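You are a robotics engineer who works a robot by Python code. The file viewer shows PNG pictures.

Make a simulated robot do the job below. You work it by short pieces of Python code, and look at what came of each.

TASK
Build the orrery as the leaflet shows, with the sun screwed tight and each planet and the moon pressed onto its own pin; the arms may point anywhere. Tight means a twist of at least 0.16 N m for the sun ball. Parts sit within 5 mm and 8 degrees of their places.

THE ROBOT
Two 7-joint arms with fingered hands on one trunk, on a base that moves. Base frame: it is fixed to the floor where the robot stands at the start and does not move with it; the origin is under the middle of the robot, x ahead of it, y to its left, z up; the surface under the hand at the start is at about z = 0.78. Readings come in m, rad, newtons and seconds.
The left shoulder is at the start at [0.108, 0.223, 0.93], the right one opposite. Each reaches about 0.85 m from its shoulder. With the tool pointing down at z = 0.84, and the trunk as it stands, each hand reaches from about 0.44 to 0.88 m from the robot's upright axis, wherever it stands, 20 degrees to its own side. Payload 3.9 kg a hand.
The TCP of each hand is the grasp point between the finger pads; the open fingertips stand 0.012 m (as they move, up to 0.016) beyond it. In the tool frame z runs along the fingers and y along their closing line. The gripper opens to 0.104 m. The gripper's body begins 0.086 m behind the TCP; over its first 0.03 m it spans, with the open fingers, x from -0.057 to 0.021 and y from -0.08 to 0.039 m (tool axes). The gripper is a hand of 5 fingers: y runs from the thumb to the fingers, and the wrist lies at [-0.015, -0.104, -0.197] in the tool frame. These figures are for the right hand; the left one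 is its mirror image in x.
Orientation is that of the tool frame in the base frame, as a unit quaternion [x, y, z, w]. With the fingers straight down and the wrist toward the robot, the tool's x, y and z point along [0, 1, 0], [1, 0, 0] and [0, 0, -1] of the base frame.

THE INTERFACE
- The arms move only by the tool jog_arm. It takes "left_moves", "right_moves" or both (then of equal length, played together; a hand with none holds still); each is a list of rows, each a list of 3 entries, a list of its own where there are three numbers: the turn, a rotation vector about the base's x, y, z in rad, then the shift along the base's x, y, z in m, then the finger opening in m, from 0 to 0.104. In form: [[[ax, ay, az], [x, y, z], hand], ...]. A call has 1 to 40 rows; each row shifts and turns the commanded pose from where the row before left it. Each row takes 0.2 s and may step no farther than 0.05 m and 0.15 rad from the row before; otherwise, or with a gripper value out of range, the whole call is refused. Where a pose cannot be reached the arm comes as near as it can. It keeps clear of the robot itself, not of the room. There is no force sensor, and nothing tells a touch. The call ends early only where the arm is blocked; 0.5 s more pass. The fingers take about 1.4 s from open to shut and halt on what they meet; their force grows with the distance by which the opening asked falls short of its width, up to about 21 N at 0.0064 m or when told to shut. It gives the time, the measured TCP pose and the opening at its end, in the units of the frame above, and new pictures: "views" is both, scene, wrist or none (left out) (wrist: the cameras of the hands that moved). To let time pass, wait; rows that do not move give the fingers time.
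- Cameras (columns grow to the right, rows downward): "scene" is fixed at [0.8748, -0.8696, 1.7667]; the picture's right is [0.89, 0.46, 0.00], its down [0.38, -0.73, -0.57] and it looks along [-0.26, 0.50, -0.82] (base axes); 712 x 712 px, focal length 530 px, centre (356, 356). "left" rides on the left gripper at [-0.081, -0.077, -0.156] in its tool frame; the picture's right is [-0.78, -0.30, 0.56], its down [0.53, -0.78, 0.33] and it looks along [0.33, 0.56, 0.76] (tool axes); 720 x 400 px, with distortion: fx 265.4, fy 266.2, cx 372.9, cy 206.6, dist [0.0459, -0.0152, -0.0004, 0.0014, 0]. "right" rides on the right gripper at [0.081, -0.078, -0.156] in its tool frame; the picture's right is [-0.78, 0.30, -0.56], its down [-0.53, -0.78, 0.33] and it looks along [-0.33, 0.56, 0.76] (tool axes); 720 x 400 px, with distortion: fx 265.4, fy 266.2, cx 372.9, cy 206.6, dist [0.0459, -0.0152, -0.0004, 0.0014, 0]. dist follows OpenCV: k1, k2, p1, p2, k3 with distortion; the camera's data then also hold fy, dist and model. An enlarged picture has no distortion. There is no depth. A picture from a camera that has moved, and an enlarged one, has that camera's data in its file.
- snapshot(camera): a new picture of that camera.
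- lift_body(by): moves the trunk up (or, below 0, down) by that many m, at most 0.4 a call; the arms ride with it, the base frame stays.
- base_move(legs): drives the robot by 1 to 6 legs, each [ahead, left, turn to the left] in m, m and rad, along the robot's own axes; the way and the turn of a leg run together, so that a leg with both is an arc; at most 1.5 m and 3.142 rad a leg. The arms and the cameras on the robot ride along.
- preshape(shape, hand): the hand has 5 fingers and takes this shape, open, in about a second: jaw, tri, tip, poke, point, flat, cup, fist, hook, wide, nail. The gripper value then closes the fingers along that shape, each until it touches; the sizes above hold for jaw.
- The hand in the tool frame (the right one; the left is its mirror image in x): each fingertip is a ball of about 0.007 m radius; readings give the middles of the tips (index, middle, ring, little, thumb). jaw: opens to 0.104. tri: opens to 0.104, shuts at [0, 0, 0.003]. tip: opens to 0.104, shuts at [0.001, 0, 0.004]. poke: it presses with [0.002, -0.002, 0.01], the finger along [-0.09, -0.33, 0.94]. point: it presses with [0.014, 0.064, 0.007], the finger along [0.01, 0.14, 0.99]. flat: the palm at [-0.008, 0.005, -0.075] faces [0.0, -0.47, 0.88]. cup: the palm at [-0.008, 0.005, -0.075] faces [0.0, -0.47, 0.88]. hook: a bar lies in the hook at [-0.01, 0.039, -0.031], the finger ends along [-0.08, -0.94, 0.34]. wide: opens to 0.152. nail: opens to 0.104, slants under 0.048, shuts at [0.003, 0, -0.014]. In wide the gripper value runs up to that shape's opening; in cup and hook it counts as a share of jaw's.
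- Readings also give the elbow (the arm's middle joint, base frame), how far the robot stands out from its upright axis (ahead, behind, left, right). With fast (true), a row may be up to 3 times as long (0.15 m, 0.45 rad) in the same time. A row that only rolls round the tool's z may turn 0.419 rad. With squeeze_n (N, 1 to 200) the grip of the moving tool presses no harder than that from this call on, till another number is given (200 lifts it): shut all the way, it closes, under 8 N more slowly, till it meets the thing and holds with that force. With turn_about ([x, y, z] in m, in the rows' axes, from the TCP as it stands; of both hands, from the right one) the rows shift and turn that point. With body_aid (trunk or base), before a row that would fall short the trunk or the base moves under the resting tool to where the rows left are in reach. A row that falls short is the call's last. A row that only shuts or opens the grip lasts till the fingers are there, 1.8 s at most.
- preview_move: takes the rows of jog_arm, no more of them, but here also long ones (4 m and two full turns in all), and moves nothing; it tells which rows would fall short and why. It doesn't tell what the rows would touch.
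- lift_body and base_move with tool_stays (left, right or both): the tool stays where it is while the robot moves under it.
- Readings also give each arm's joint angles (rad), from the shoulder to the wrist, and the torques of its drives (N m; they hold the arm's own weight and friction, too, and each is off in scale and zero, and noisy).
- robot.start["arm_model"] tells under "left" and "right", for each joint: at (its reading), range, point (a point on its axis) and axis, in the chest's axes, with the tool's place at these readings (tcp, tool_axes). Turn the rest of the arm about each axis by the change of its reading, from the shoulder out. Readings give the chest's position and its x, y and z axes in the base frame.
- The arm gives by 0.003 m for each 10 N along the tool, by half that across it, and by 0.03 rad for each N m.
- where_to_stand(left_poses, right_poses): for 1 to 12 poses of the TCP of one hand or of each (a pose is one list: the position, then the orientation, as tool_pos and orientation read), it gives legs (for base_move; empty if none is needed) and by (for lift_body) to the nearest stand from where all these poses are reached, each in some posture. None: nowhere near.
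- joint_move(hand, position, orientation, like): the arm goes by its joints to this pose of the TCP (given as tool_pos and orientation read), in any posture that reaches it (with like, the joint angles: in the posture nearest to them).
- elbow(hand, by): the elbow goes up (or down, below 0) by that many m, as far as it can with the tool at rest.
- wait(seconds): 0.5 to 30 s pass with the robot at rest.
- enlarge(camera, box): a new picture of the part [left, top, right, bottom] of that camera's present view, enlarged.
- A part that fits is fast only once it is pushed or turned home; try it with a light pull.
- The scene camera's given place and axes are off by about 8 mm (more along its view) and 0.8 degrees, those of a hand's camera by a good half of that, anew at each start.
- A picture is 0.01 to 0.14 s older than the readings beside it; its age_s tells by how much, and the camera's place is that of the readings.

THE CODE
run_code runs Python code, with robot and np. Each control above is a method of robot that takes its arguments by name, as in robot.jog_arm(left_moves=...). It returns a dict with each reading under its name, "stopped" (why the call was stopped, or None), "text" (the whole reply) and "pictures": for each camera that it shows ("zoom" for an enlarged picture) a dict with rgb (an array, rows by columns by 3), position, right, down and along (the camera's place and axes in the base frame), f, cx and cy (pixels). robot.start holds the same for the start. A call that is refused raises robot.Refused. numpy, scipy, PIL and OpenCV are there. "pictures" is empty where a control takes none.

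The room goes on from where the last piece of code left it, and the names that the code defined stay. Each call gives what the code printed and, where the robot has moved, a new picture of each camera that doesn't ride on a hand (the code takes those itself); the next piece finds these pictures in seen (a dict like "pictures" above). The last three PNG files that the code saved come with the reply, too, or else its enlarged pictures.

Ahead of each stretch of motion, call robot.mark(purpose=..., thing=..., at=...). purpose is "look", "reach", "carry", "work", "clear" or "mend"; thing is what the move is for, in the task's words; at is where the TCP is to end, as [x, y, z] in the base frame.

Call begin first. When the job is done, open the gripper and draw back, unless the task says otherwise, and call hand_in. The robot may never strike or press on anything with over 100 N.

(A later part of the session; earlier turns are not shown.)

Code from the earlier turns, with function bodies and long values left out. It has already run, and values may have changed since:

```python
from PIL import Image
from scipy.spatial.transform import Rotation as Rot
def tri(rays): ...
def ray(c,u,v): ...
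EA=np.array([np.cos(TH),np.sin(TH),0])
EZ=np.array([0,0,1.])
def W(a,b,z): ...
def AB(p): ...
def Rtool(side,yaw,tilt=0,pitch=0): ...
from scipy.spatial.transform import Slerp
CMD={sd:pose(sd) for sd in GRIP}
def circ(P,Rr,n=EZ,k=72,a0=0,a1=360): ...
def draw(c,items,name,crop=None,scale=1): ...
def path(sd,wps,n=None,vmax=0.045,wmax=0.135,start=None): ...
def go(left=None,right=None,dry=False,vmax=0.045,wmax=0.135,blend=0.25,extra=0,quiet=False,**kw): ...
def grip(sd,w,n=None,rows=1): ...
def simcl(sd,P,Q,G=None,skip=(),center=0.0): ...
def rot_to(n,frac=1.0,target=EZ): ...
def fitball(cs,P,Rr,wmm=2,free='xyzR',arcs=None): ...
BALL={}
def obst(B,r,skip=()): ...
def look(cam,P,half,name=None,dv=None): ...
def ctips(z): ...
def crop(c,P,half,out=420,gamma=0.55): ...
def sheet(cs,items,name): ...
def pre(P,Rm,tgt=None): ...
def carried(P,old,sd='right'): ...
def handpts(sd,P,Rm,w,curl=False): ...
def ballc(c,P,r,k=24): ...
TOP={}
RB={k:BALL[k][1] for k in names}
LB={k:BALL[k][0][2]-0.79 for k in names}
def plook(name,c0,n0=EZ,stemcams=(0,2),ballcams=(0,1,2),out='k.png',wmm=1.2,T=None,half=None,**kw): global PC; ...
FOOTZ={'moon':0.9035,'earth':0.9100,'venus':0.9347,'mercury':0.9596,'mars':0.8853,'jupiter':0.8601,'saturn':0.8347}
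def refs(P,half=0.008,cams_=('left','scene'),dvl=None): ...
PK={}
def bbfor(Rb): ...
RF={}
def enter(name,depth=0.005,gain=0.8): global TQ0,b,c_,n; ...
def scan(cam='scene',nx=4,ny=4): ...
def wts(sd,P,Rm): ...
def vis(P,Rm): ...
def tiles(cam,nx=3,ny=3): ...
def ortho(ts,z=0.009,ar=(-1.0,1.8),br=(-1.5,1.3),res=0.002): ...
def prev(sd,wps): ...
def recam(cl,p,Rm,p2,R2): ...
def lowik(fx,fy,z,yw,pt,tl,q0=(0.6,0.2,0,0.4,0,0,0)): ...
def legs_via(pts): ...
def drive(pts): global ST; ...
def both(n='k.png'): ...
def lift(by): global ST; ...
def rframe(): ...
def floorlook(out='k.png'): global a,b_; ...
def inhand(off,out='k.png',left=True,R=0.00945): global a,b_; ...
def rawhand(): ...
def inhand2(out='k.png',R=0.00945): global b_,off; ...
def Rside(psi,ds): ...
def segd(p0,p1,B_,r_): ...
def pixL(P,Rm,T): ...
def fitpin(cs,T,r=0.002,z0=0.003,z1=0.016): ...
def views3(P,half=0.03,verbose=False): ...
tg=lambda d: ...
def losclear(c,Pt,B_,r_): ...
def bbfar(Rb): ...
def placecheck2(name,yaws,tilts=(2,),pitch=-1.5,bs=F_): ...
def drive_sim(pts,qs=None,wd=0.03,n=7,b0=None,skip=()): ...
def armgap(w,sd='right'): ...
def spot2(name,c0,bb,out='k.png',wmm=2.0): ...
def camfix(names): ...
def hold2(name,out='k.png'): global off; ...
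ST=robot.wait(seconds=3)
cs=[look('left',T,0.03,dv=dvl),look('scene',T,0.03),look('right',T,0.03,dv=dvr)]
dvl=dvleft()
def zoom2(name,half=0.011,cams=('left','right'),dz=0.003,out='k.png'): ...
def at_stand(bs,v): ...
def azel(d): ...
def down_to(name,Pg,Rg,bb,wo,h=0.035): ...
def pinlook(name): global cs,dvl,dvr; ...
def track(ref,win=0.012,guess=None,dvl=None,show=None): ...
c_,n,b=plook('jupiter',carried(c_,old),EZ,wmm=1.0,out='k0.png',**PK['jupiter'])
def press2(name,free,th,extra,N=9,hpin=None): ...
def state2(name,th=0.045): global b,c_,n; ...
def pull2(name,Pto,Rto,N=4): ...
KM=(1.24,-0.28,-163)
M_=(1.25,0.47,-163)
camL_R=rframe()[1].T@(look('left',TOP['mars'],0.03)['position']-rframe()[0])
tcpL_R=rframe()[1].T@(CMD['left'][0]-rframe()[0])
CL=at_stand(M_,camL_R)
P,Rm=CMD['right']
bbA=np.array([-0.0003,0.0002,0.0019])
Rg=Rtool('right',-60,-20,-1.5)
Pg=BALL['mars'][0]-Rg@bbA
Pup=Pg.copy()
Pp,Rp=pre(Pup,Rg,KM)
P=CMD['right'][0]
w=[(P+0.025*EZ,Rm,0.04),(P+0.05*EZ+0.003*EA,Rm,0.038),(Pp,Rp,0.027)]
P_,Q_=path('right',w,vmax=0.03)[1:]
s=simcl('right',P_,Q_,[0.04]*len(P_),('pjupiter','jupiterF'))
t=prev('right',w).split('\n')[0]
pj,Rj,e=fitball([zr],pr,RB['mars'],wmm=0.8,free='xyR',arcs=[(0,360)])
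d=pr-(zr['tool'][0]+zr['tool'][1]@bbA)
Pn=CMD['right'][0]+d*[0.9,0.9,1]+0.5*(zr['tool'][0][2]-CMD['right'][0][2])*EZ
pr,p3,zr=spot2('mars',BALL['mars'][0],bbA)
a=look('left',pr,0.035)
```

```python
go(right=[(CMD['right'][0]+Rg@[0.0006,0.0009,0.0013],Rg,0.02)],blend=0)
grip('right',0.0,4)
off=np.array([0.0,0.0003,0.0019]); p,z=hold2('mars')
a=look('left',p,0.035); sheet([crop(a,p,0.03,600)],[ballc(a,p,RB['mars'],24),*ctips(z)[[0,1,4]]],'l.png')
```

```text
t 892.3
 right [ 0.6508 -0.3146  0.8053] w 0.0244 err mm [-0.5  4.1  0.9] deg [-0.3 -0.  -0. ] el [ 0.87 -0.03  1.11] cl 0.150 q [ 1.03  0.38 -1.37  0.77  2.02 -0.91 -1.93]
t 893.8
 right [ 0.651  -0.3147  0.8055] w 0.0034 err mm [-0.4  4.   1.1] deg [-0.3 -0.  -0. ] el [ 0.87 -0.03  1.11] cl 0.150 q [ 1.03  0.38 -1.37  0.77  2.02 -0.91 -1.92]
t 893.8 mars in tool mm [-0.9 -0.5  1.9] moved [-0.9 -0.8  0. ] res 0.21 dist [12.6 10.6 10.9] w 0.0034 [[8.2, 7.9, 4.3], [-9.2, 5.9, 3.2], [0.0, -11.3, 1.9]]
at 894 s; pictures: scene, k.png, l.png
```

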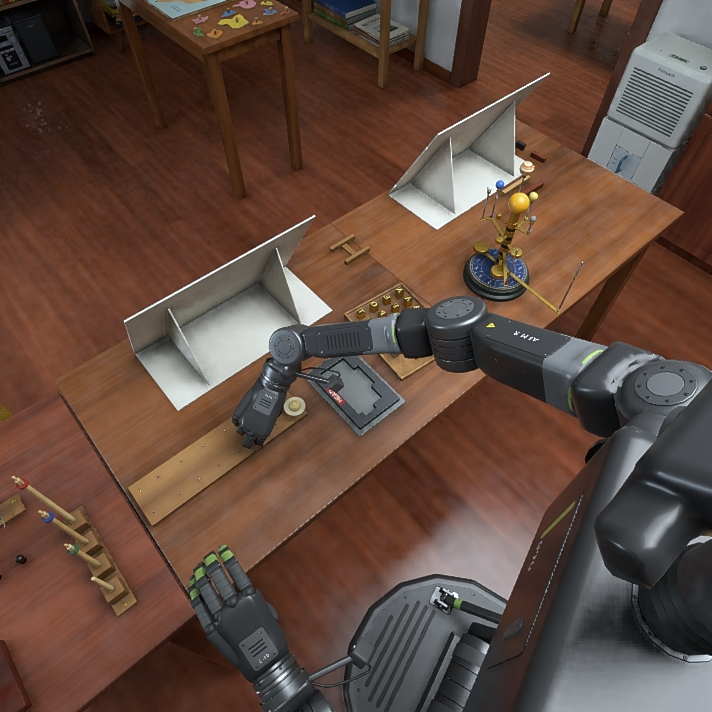

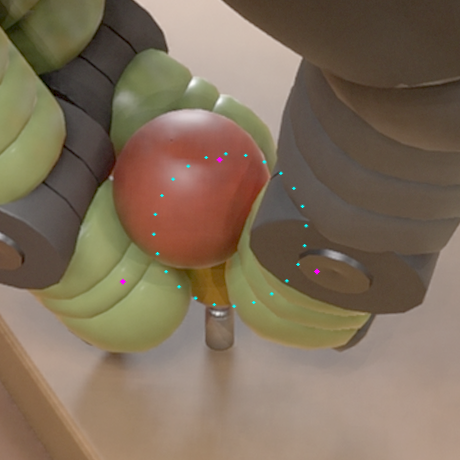

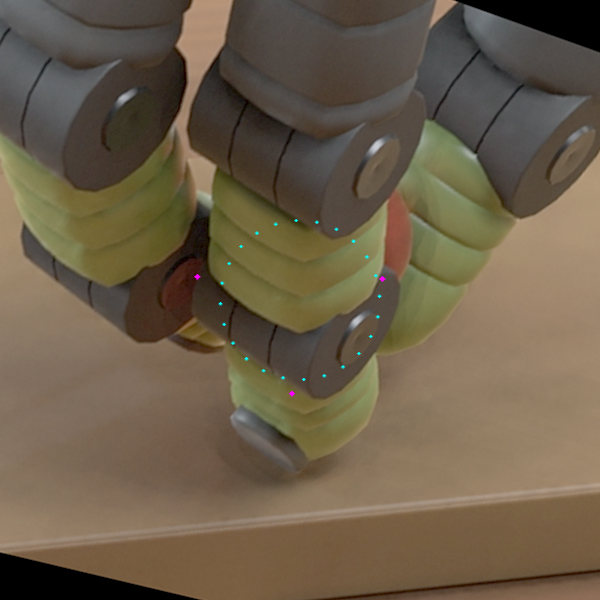

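```python
PEG=W(0.6502,-0.3157,0.795)
z=look('right',PEG+0.005*EZ,0.02); a=look('left',PEG+0.005*EZ,0.02); s_=look('scene',PEG,0.03)
cz,ca=crop(z,PEG+0.007*EZ,0.02,640,0.45),crop(a,PEG+0.007*EZ,0.02,640,0.45)
Image.fromarray(np.hstack([draw(c,[PEG,PEG-0.005*EZ],None) for c in (cz,ca)])).save('k.png')
print(azel(z['position']-PEG),azel(a['position']-PEG)); print([AB(t).round(4) for t in ctips(z)[[0,1,4]]])
```

```text
(61, 38) (-14, 24)
[array([ 0.6604, -0.3198,  0.7988]), array([ 0.6455, -0.3258,  0.8058]), array([ 0.6448, -0.3064,  0.8033])]
at 894 s; pictures: k.png
```

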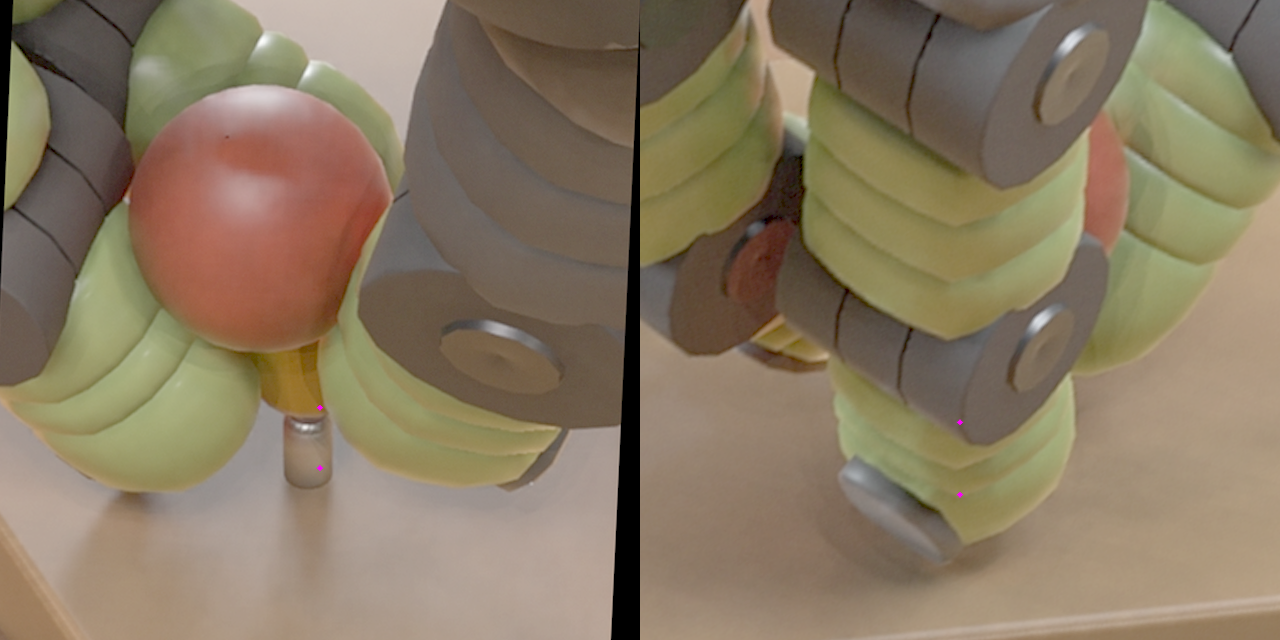

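```python
robot.mark(purpose='carry',thing='Mars',at=(TOP['mars']+0.012*EZ).tolist())
T_,R_=z['tool']; o_,v=ray(cz,260,218); o2,v2=ray(ca,1128-640-127,178); Q,e=tri([(o_,v),(o2,v2)]); off=R_.T@(Q-T_); print(AB(Q),e,off)
p,z=hold2('mars','k0.png'); off0=off.copy()
P,Rg=CMD['right']; AB_=BALL.pop('mars')
go(right=[(P+0.006*EZ,Rg,0.0),(P+0.022*EZ,Rg,0.0)],vmax=0.008,blend=0)
p,z=hold2('mars')
a=look('left',p,0.035); sheet([crop(a,p,0.03,600)],[ballc(a,p,RB['mars'],24),*ctips(z)[[0,1,4]]],'l.png')
```

```text
[ 0.655  -0.3141  0.8129] [np.float64(0.0004343294835532418), np.float64(0.0004343294835533302)] [ 0.0016  0.0007 -0.0085]
t 893.8 mars in tool mm [ 2.1  0.6 -8.5] moved [ 0.5 -0.1  0. ] res 0.06 dist [16.  17.1 15.9] w 0.0034 [[8.2, 7.9, 4.3], [-9.2, 5.9, 3.2], [0.0, -11.3, 1.9]]
t 895.0
 right [ 0.6509 -0.3158  0.8282] w 0.0044 err mm [-0.4  2.9  1.8] deg [-0.3 -0.  -0. ] el [ 0.87 -0.02  1.12] cl 0.146 q [ 1.06  0.43 -1.38  0.86  2.   -0.92 -1.85]
t 895.0 mars in tool mm [ 1.9  0.7 -8.5] moved [-0.2  0.1  0. ] res 0.09 dist [15.2 16.9 16. ] w 0.0044 [[8.8, 6.7, 3.7], [-9.2, 5.9, 3.2], [0.0, -11.3, 1.9]]
at 895 s; pictures: scene, k0.png, k.png, l.png
```

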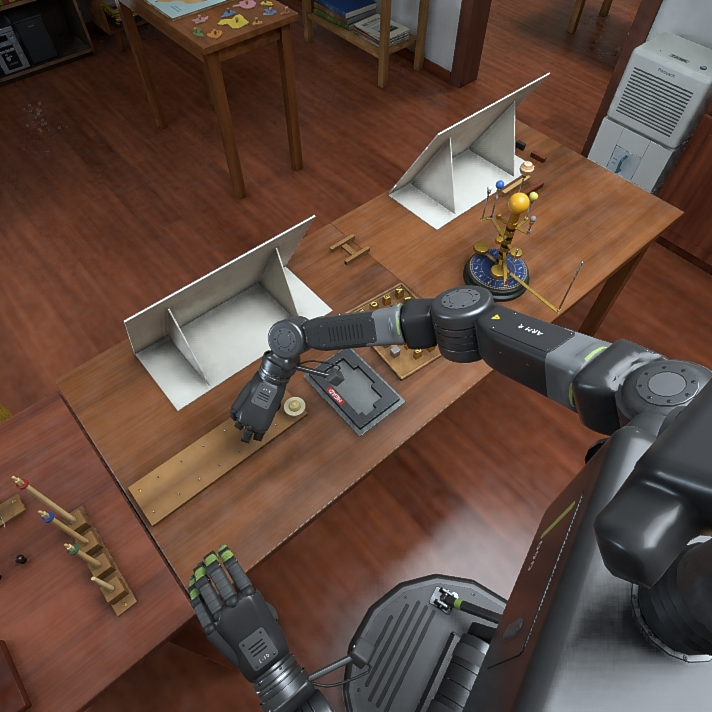

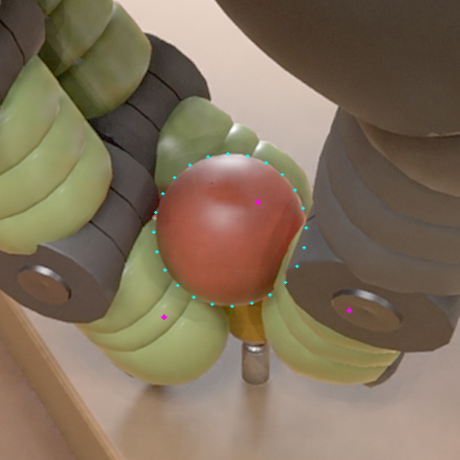

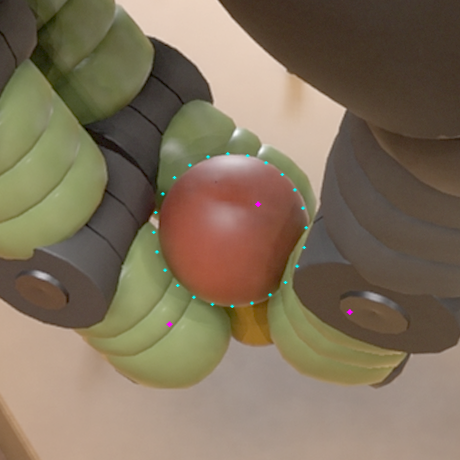

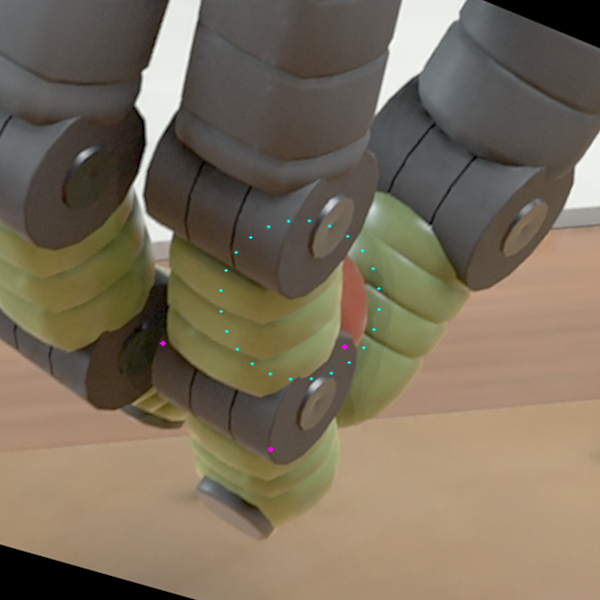

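```python
off=np.array([0.0015,0.001,-0.0078]); mouth=np.array([-0.0002,-0.0006,0.007]); nt=(off-mouth)/np.linalg.norm(off-mouth)
Rn=Rtool('right',-113,0,0); Rn=rot_to(Rn@nt)@Rn
Pt=TOP['mars']+0.075*EZ-Rn@mouth; Pp,Rp=pre(Pt,Rn,M_); old=CMD['right']; sl=Slerp([0,1],Rot.from_matrix([old[1],Rp]))
w=[(old[0]+0.10*EZ+0.3*(Pp-old[0])*[1,1,0],sl(0.35).as_matrix(),0.0),(Pp,Rp,0.0)]
P_,Q_=path('right',w,vmax=0.035,wmax=0.11)[1:]; s=simcl('right',P_,Q_,[0.008]*len(P_)); print(s); t=prev('right',w).split('\n')[0]; g=armgap(w); print(t,g,AB(Pp))
if t.startswith('every') and g>0.04 and float(s.split()[5])>0.02:
    go(right=w,vmax=0.035,wmax=0.11,blend=0); p,z=hold2('mars','k0.png')
    a=look('left',p,0.03); print(azel(a['position']-p),azel(z['position']-p)); pm=z['tool'][0]+z['tool'][1]@mouth
    sheet([crop(a,(p+pm)/2,0.02,640,0.45),crop(z,(p+pm)/2,0.02,640,0.45)],[p,circ(pm,0.0044,EZ,16),*ctips(z)[[0,1,4]]],'k.png'); drive_sim([M_],wd=0.01)
```

```text
ok True armcl 0.149 hand 0.065 peg1@0 margin 0.85 end q [ 1.62  0.5  -1.68  1.55  1.57 -0.72  0.24] sw 6
every row is in reach 0.13878613573093365 [ 0.7351 -0.4239  1.0679]
t 897.4
 right [ 0.735  -0.4212  1.0671] w 0.0044 err mm [-0.1  2.7 -0.8] deg [ 0.3  0.1 -0.1] el [ 0.84 -0.    1.28] cl 0.251 q [ 1.62  0.51 -1.68  1.57  1.56 -0.73  0.25]
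t 897.4 mars in tool mm [ 1.4  1.  -7.8] moved [-0.1 -0.  -0. ] res 0.08 dist [14.8 16.1 15.7] w 0.0044 [[8.8, 6.7, 3.7], [-9.2, 5.9, 3.2], [0.0, -11.3, 1.9]]
(-1, -14) (32, 52)
   ('left', 'hand') (0.131, 'psaturn', [0.9, 0.24, 0.99])
   ('left', 'arm') (0.168, 'psaturn', [0.9, 0.24, 0.99])
   ('left', 'maxa') (1.486,)
   ('right', 'hand') (0.069, 'pmars', [0.75, 0.31, 1.07])
   ('right', 'arm') (0.092, 'BsunF', [0.75, 0.31, 1.07])
   ('right', 'maxa') (1.236,)
at 897 s; pictures: scene, k0.png, k.png
```

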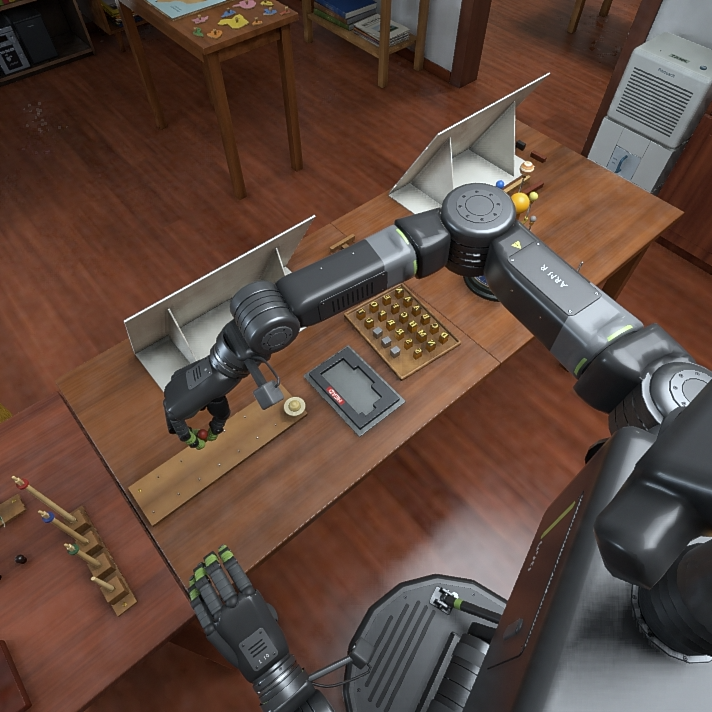

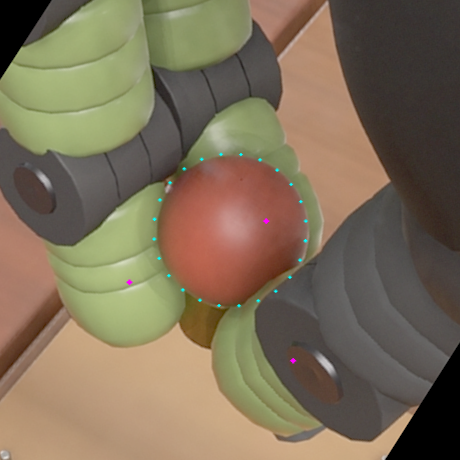

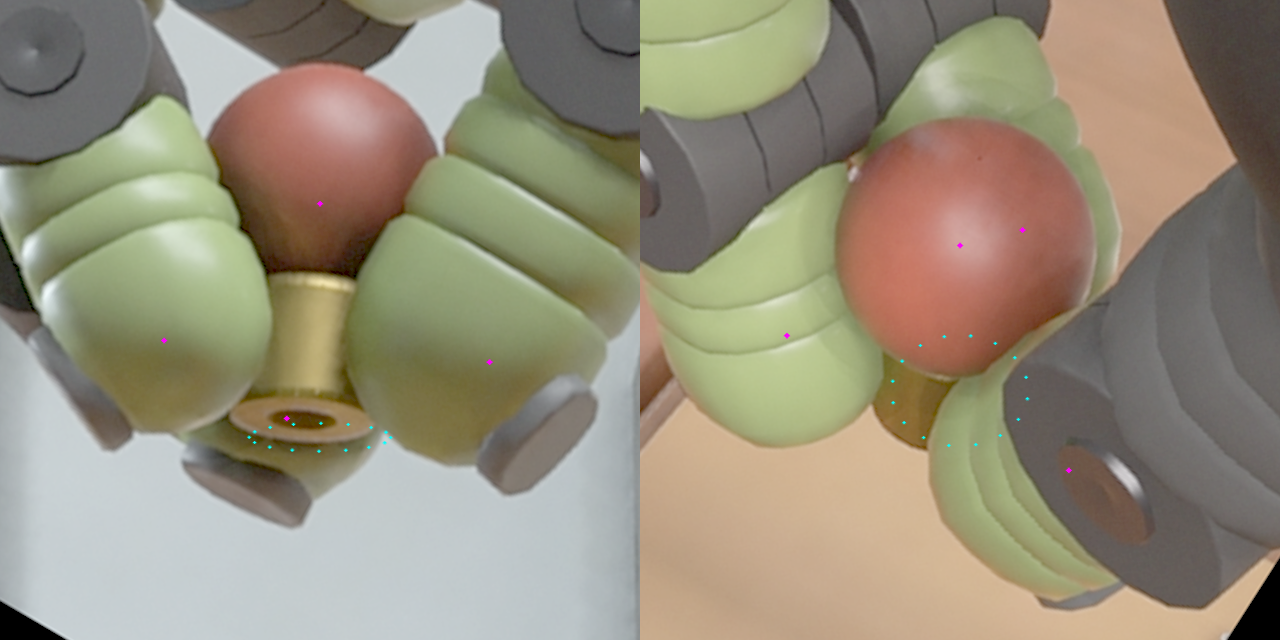

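```python
n=W(-0.088,0.087,1); n/=np.linalg.norm(n); nt=z['tool'][1].T@n
drive([M_]); print([(sd,AB(CMD[sd][0]).round(3)) for sd in CMD]); p,z=hold2('mars','k0.png')
pinlook('mars')
PK['mars']=dict(stemcams=(0,2),ballcams=(0,2),prior=4)
c_,n,b=plook('mars',p+0.0005*EZ,CMD['right'][1]@nt,T=p-0.02*EZ,wmm=1.8,out='k0.png',**PK['mars'])
```

```text
[[-0.231, -0.696, -0.003]] t 901.5 None base [1.2482 0.4692] h 197.0
[('left', array([0.905, 0.236, 0.995])), ('right', array([0.752, 0.31 , 1.068]))]
t 901.5 mars in tool mm [ 0.9  1.1 -7.8] moved [-0.5  0.1  0. ] res 0.18 dist [15.  14.8 15.2] w 0.0031 [[8.8, 6.7, 3.7], [-7.8, 5.6, 3.2], [-0.6, -10.0, 2.5]]
  left: 10 marks res 0.02 mm dv [ 0.2 -0.3 -0.1  1.2 -1.2 -0.3]
  right: 3 marks res 0.05 mm dv [-0.1  0.5 -0.   0.1 -0.5 -0.5]
[(-1, 1), (-64, 42), (32, 64)]
mars [0.7523 0.311  1.0757] axis [-0.066  0.101  0.993] mouth-pin mm [ 1.98 -1.13  5.61] L 0.0149 r 0.0044 res 0.04 [35, 30, 4, 0, 40, 20]
at 902 s; pictures: scene, k.png, k0.png
```

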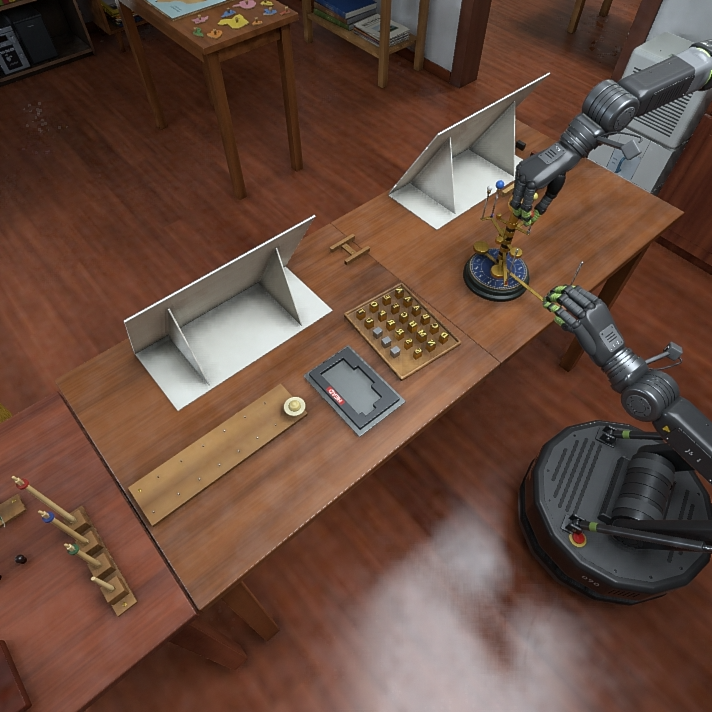

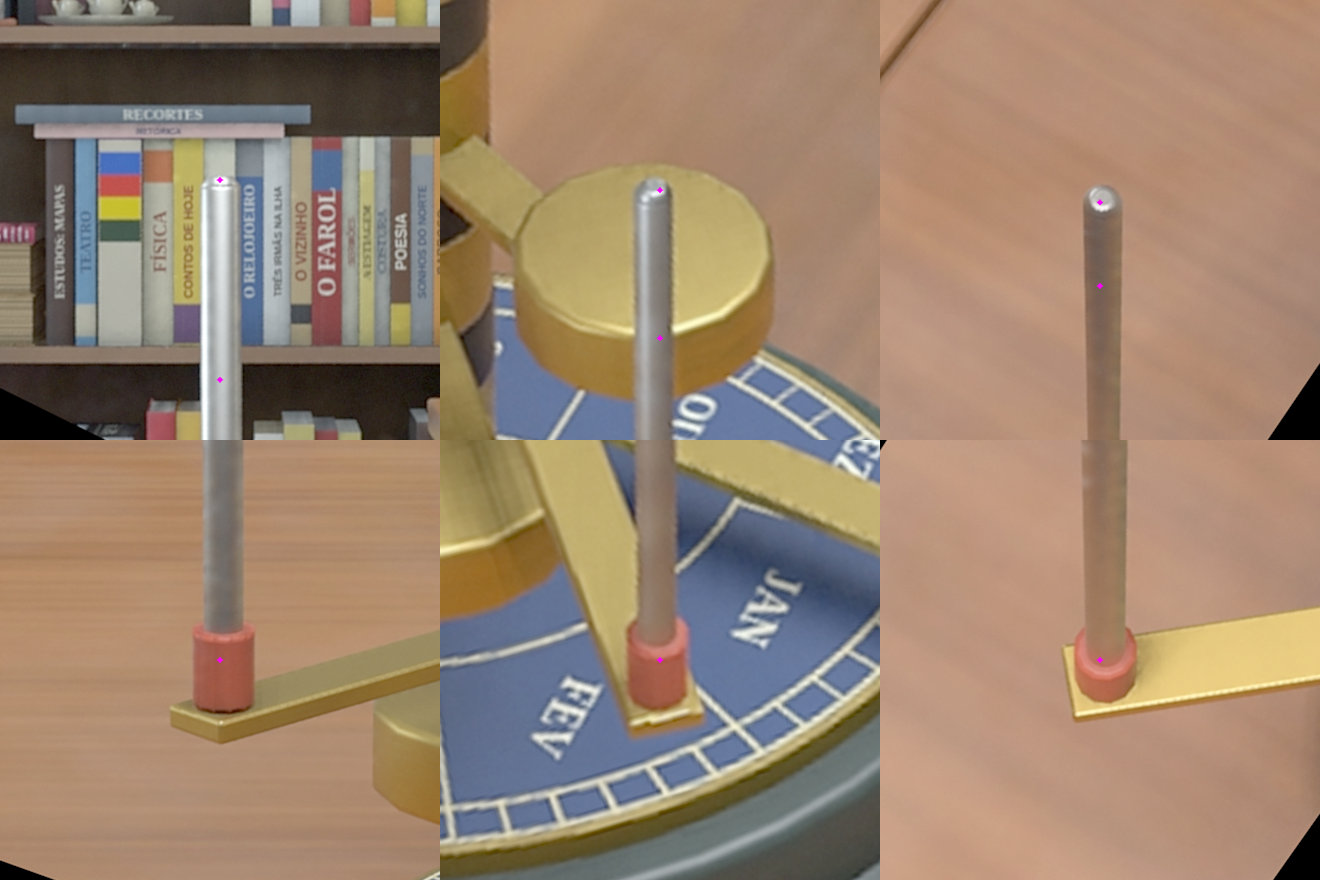

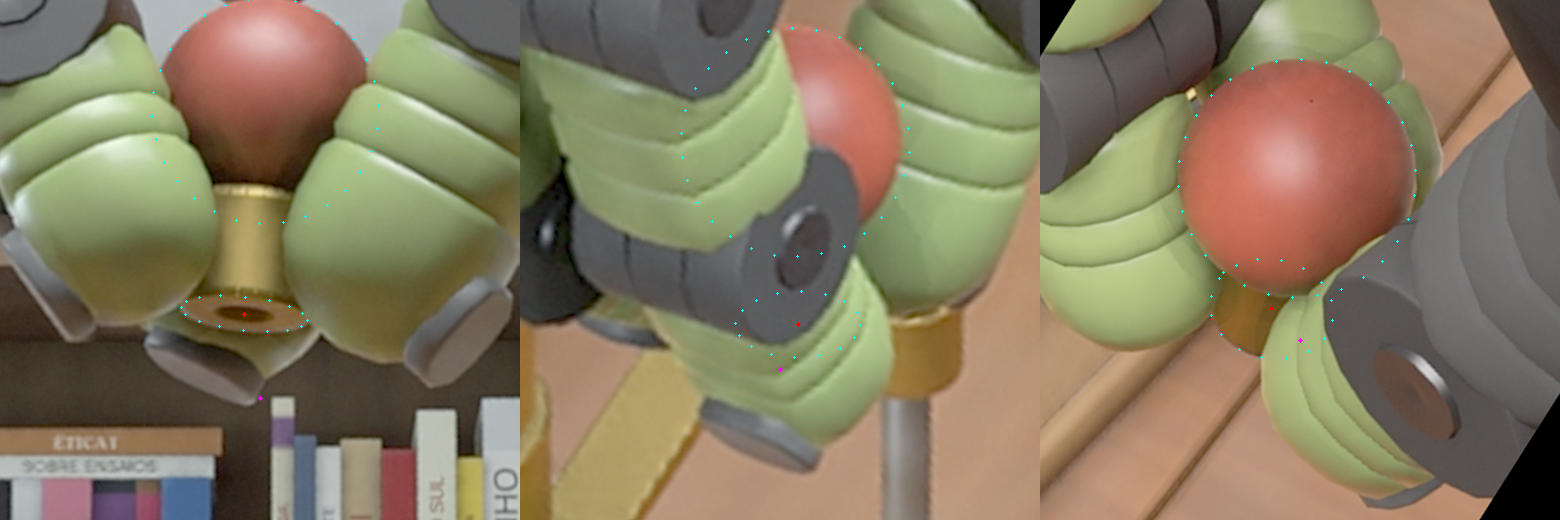

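```python
T=TOP['mars']; cc=[crop(c,T-0.004*EZ,0.022,440) for c in cs]
Q,e=tri([ray(cc[0],219.5,175.5),ray(cc[1],653.5-440,186),ray(cc[2],1102-880,198.5)]); print(AB(Q-T)*1000,np.round(np.array(e)*1000,2)); TOP['mars']=Q
Tn,rp=fitpin([cs[1],cs[2]],Q); print(AB(Tn-Q)*1000,rp)
RF['mars']=refs(np.array([*Q[:2],FOOTZ['mars']-0.004]),0.006,cams_=('left',),dvl=dvl)
old=CMD['right']; n=(n+W(-0.088,0.087,0.992))/2; n/=np.linalg.norm(n); Rc=rot_to(n)
tg=lambda d:(TOP['mars']+d+Rc@(old[0]-b),Rc@old[1],0.0)
w=[tg(0.03*EZ),tg(0.012*EZ),tg(0.004*EZ)]
P_,Q_=path('right',w,vmax=0.018)[1:]; s=simcl('right',P_,Q_,[0.008]*len(P_),('pmars',)); print(s); g=armgap(w+[tg(-0.016*EZ)]); print(g,'bottom %.3f %s'%obst(*handpts('right',*tg(-0.016*EZ)[:2],0.022,True),('pmars',)))
if float(s.split()[5])>0.02 and g>0.04:
    go(right=w,vmax=0.018,wmax=0.05,blend=0)
    c_,n,b=plook('mars',carried(c_,old),EZ,wmm=1.6,out='k0.png',**PK['mars']); cc=zoom2('mars')
```

```text
[-0.4899  0.0008  0.3069] [0.09 0.16 0.18]
[-0.2022 -0.0789  0.    ] 0.0019644824473774004
ok True armcl 0.336 hand 0.050 BsunF@4 margin 0.78 end q [ 1.56  0.45 -1.79  1.55  1.35 -0.67  0.34] sw 12
0.1261641498615358 bottom 0.044 BsunF
t 903.0
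 right [0.7521 0.3094 0.999 ] w 0.0031 err mm [ 1.3 -0.7  1.6] deg [-0.1 -0.1 -0. ] el [0.85 0.71 1.26] cl 0.287 q [ 1.58  0.44 -1.81  1.55  1.35 -0.66  0.36]
mars [0.7515 0.3106 1.0046] axis [0.263 0.135 0.955] mouth-pin mm [-4.03 -1.46  4.19] L 0.0149 r 0.0044 res 0.11 [44, 31, 5, 0, 26, 1]
right az 90 el 1, px/mm 30.0
right az 114 el 54, px/mm 30.0
at 903 s; pictures: scene, k0.png, k.png
```

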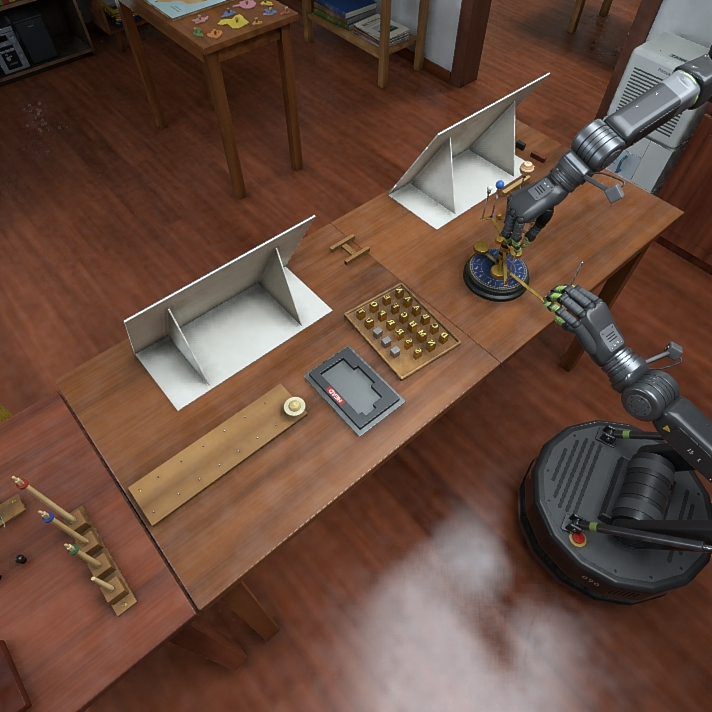

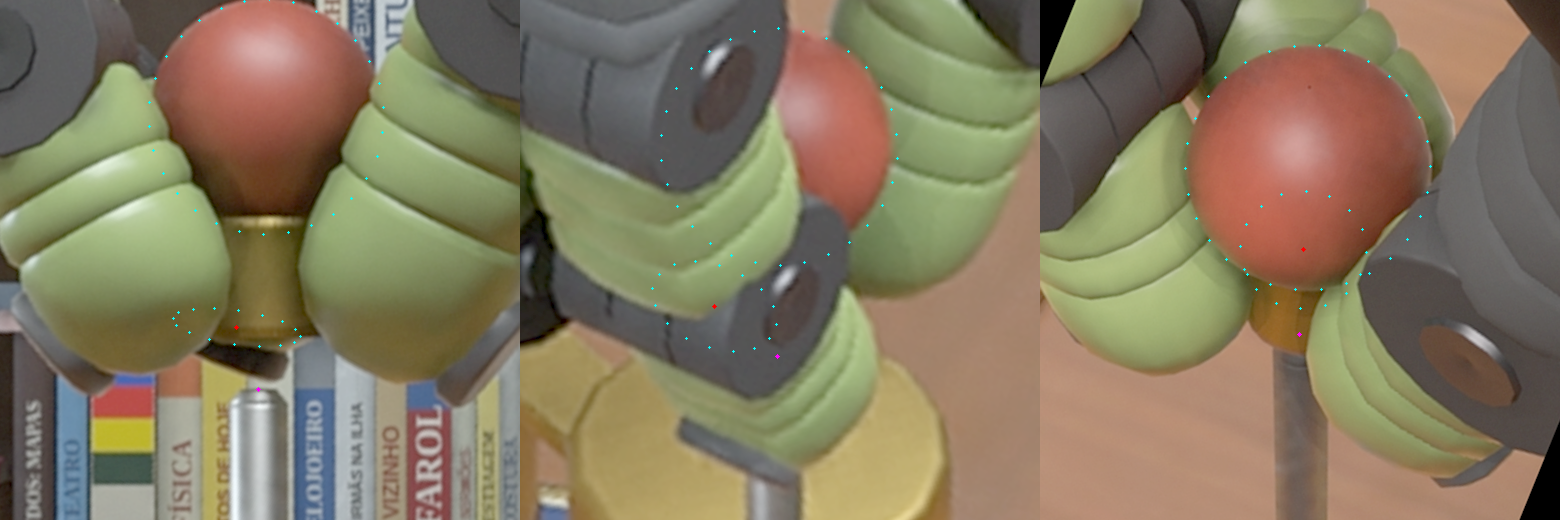

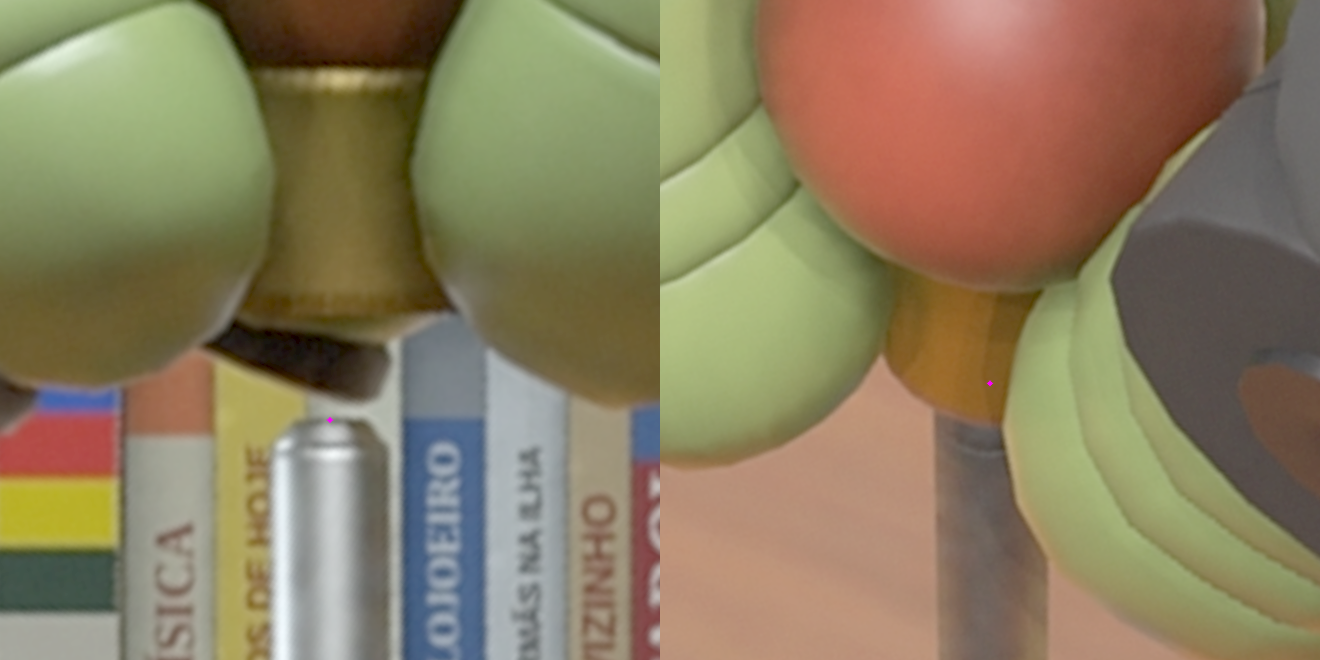

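```python
PK['mars']=dict(stemcams=(),ballcams=(0,2),prior=4)
n=EZ.copy(); b=TOP['mars']+W(-0.00035,0.00062,0.0034); LB['mars']=0.015; c_=b+LB['mars']*EZ
enter('mars',depth=0.005,gain=0.9); PE=CMD['right'][0].copy(); RE=CMD['right'][1].copy(); print(ST['right_fingertips'])
```

```text
t 904.7
 right [0.751  0.3106 0.9903] w 0.0031 err mm [-0.   1.1  1.3] deg [-0.1 -0.1 -0. ] el [0.85 0.71 1.26] cl 0.287 q [ 1.56  0.44 -1.81  1.55  1.33 -0.66  0.37]
mars [0.7519 0.3107 0.9977] axis [0. 0. 1.] mouth-pin mm [ 0.35  0.59 -3.48] L 0.0150 r 0.0044 res 0.04 [46, 27]
vs expected [0.38 0.53 1.52] | foot moved mm [0.23 0.2  0.17] [0.98] | depth 3.66 [15.71, 0.77, 7.38, 1.02, -0.1, 0.67, 0.13]
[[0.0088, 0.0067, 0.0037], [-0.0078, 0.0056, 0.0032], [-0.0249, -0.0062, -0.0609], [-0.0355, -0.0072, -0.0656], [-0.0006, -0.01, 0.0025]]
at 905 s; pictures: scene, f.png, k.png
```

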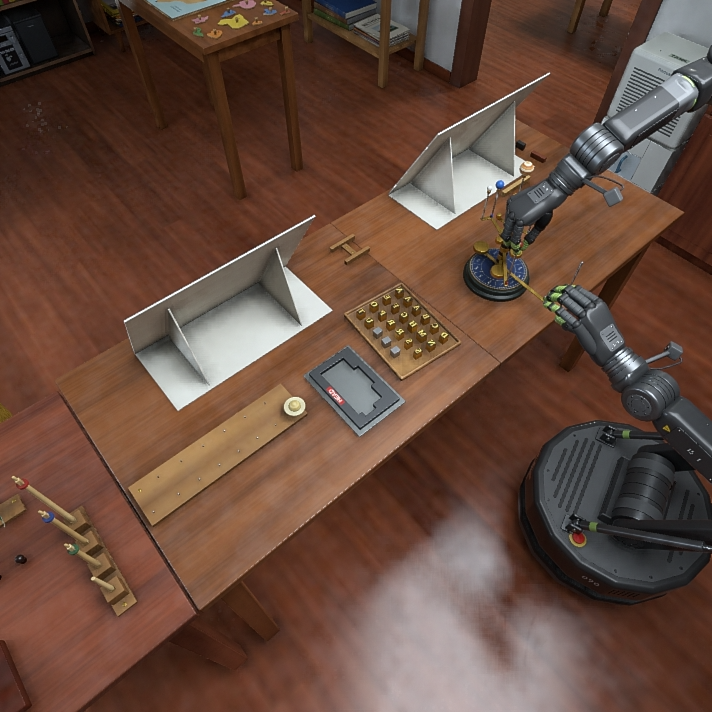

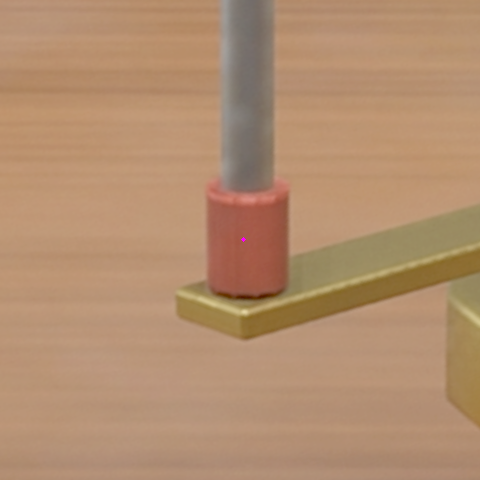

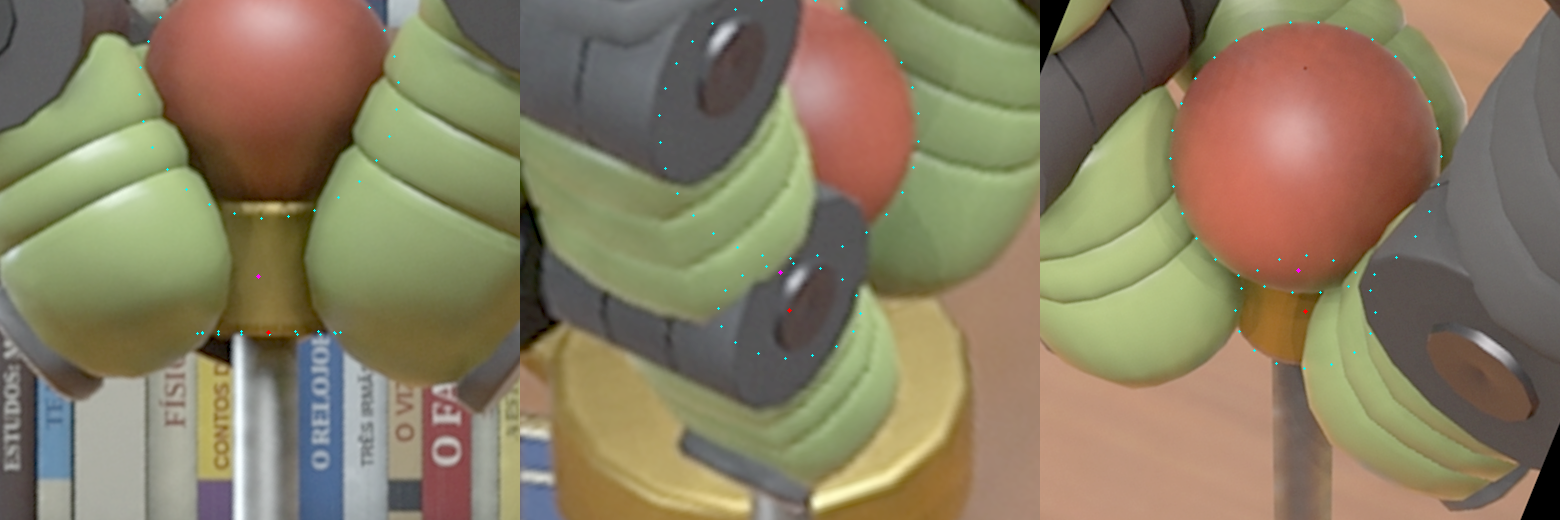

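```python
print('before: ball in cmd tool',(CMD['right'][1].T@(c_-CMD['right'][0])*1000).round(1))
press2('mars',0.0038,0.046,0.003,N=8); dF,dep=state2('mars'); print(ST['right_fingertips'],ST['right_width'])
```

```text
before: ball in cmd tool [ 0.3 -1.  -8.8]
t 906.1
 right [0.7562 0.3071 0.9778] w 0.0026 err mm [1.8 1.5 0.8] deg [ 0.1  0.  -0.1] el [0.85 0.7  1.25] cl 0.293 q [ 1.56  0.41 -1.83  1.55  1.25 -0.68  0.43]
mars [0.7525 0.3067 0.9907] axis [ 0.018 -0.021  1.   ] mouth-pin mm [  0.63  -3.07 -10.48] L 0.0150 r 0.0044 res 0.09 [54, 58]
foot moved mm [-1.25 -1.09 -3.1 ] [0.97] tilt 0.028 | depth 7.34 | force [-0.6 -1.5 -2. ] | ball in cmd tool [ -2.8   0.1 -13.6]
[[0.009, 0.0059, 0.0046], [-0.0088, 0.003, 0.0022], [-0.0248, -0.0055, -0.0651], [-0.0381, -0.0062, -0.0705], [0.0014, -0.0057, 0.0021]] 0.0026
at 906 s; pictures: scene, f.png, k.png
```

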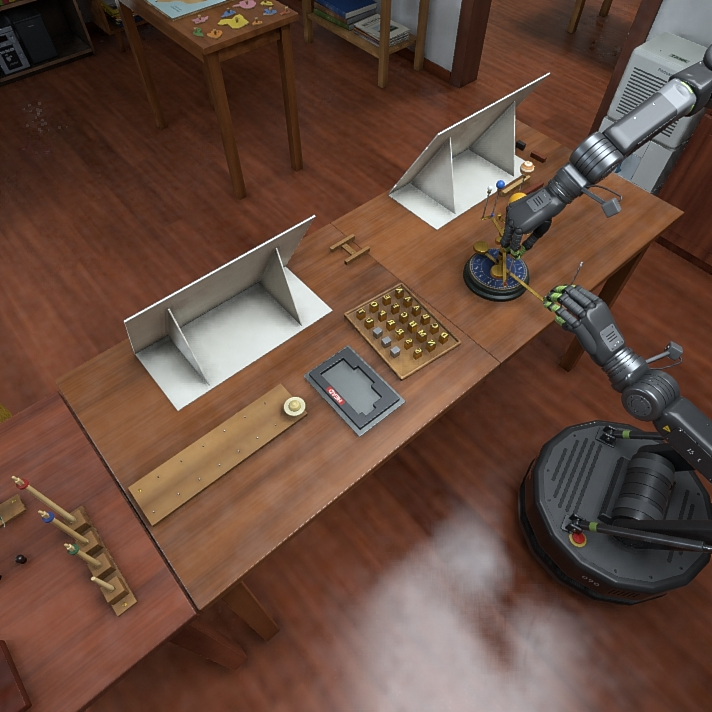

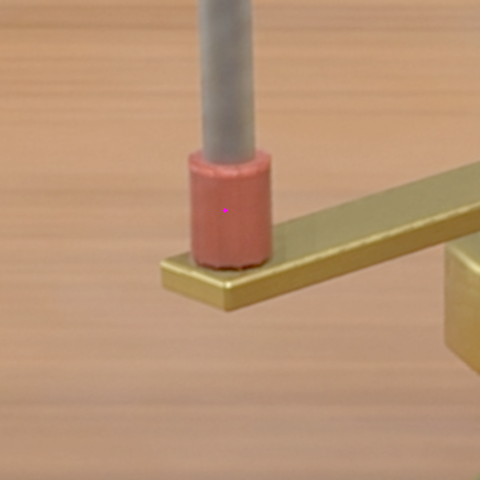

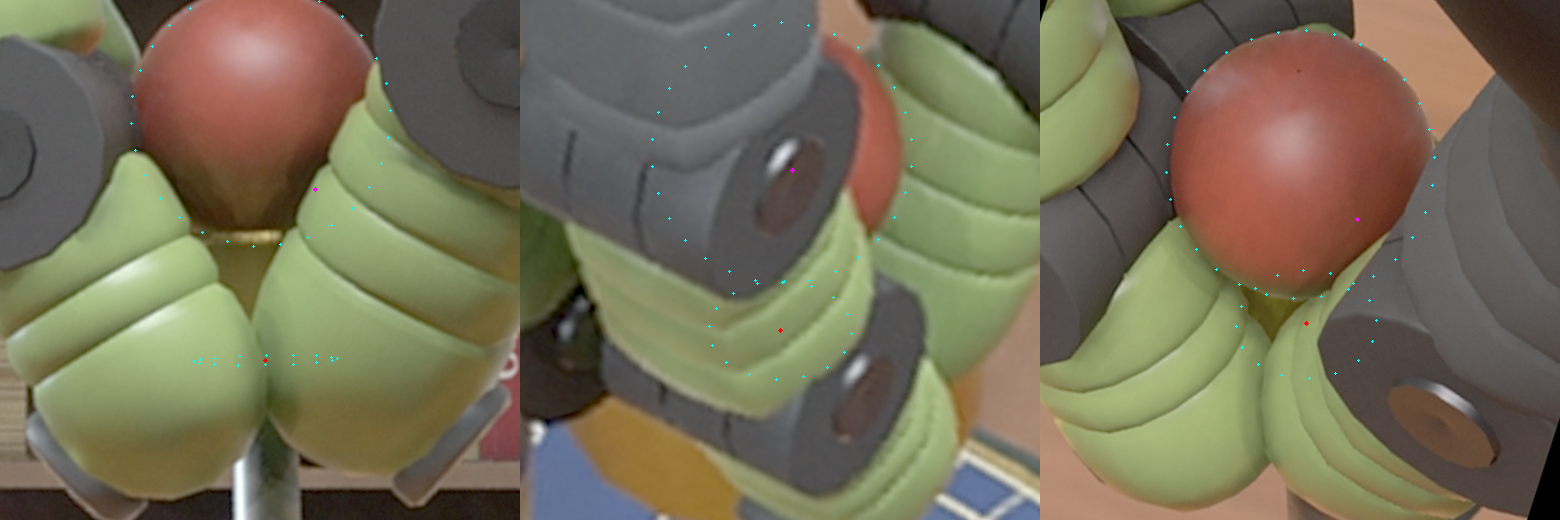

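```python
robot.mark(purpose='mend',thing='Mars (grip it anew at its equator to press and try it)',at=(TOP['mars']+0.011*EZ).tolist())
LB['mars']=0.0152; P,Rm=CMD['right']
cM=TOP['mars']+W(-0.001,-0.0008,0)+(LB['mars']-0.0075)*EZ
Rg=Rtool('right',-113,-3,-1.5); bbA=np.array([0.0,0.0003,0.0032])
go(right=[(P+0.001*EZ,Rm,0.024)],blend=0,extra=3); print(ST['right_fingertips'])
if ST['right_width']>0.02:
    P=CMD['right'][0]; Pn=cM-Rg@bbA+W(-0.001,-0.001,-0.001)
    go(right=[(Pn,Rg,0.024)],vmax=0.008,blend=0)
    PK['mars']=dict(stemcams=(0,2),ballcams=(0,2),prior=6); dF,dep=state2('mars',0); cc=zoom2('mars',half=0.016,dz=0.0,out='l.png')
```

```text
t 907.1
 right [0.7562 0.3078 0.9778] w 0.0226 err mm [ 1.7  2.2 -0.2] deg [ 0.  -0.1  0. ] el [0.85 0.7  1.25] cl 0.293 q [ 1.56  0.41 -1.83  1.55  1.25 -0.68  0.43]
[[0.0093, 0.0192, 0.004], [-0.0089, 0.0191, 0.0041], [-0.0252, -0.007, -0.0548], [-0.0369, -0.0083, -0.0621], [0.0001, -0.0202, 0.0029]]
t 908.2
 right [0.7509 0.3096 0.9951] w 0.0227 err mm [ 1.   1.1 -1. ] deg [-0.2 -0.4  0.1] el [0.85 0.7  1.26] cl 0.292 q [ 1.59  0.42 -1.81  1.56  1.28 -0.71  0.42]
mars [0.7521 0.3086 0.9922] axis [ 0.02  -0.016  1.   ] mouth-pin mm [ 0.27 -1.2  -9.15] L 0.0152 r 0.0044 res 0.10 [79, 90, 12, 8, 40, 40]
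foot moved mm [-0.64 -0.56 -1.49] [0.98] tilt 0.013 | depth 7.65 | force [-0.7 -0.1 -0.7] | ball in cmd tool [ 2.3 -1.   3.7]
right az 90 el 1, px/mm 20.6
right az 109 el 52, px/mm 20.6
at 908 s; pictures: scene, f.png, k.png, l.png
```

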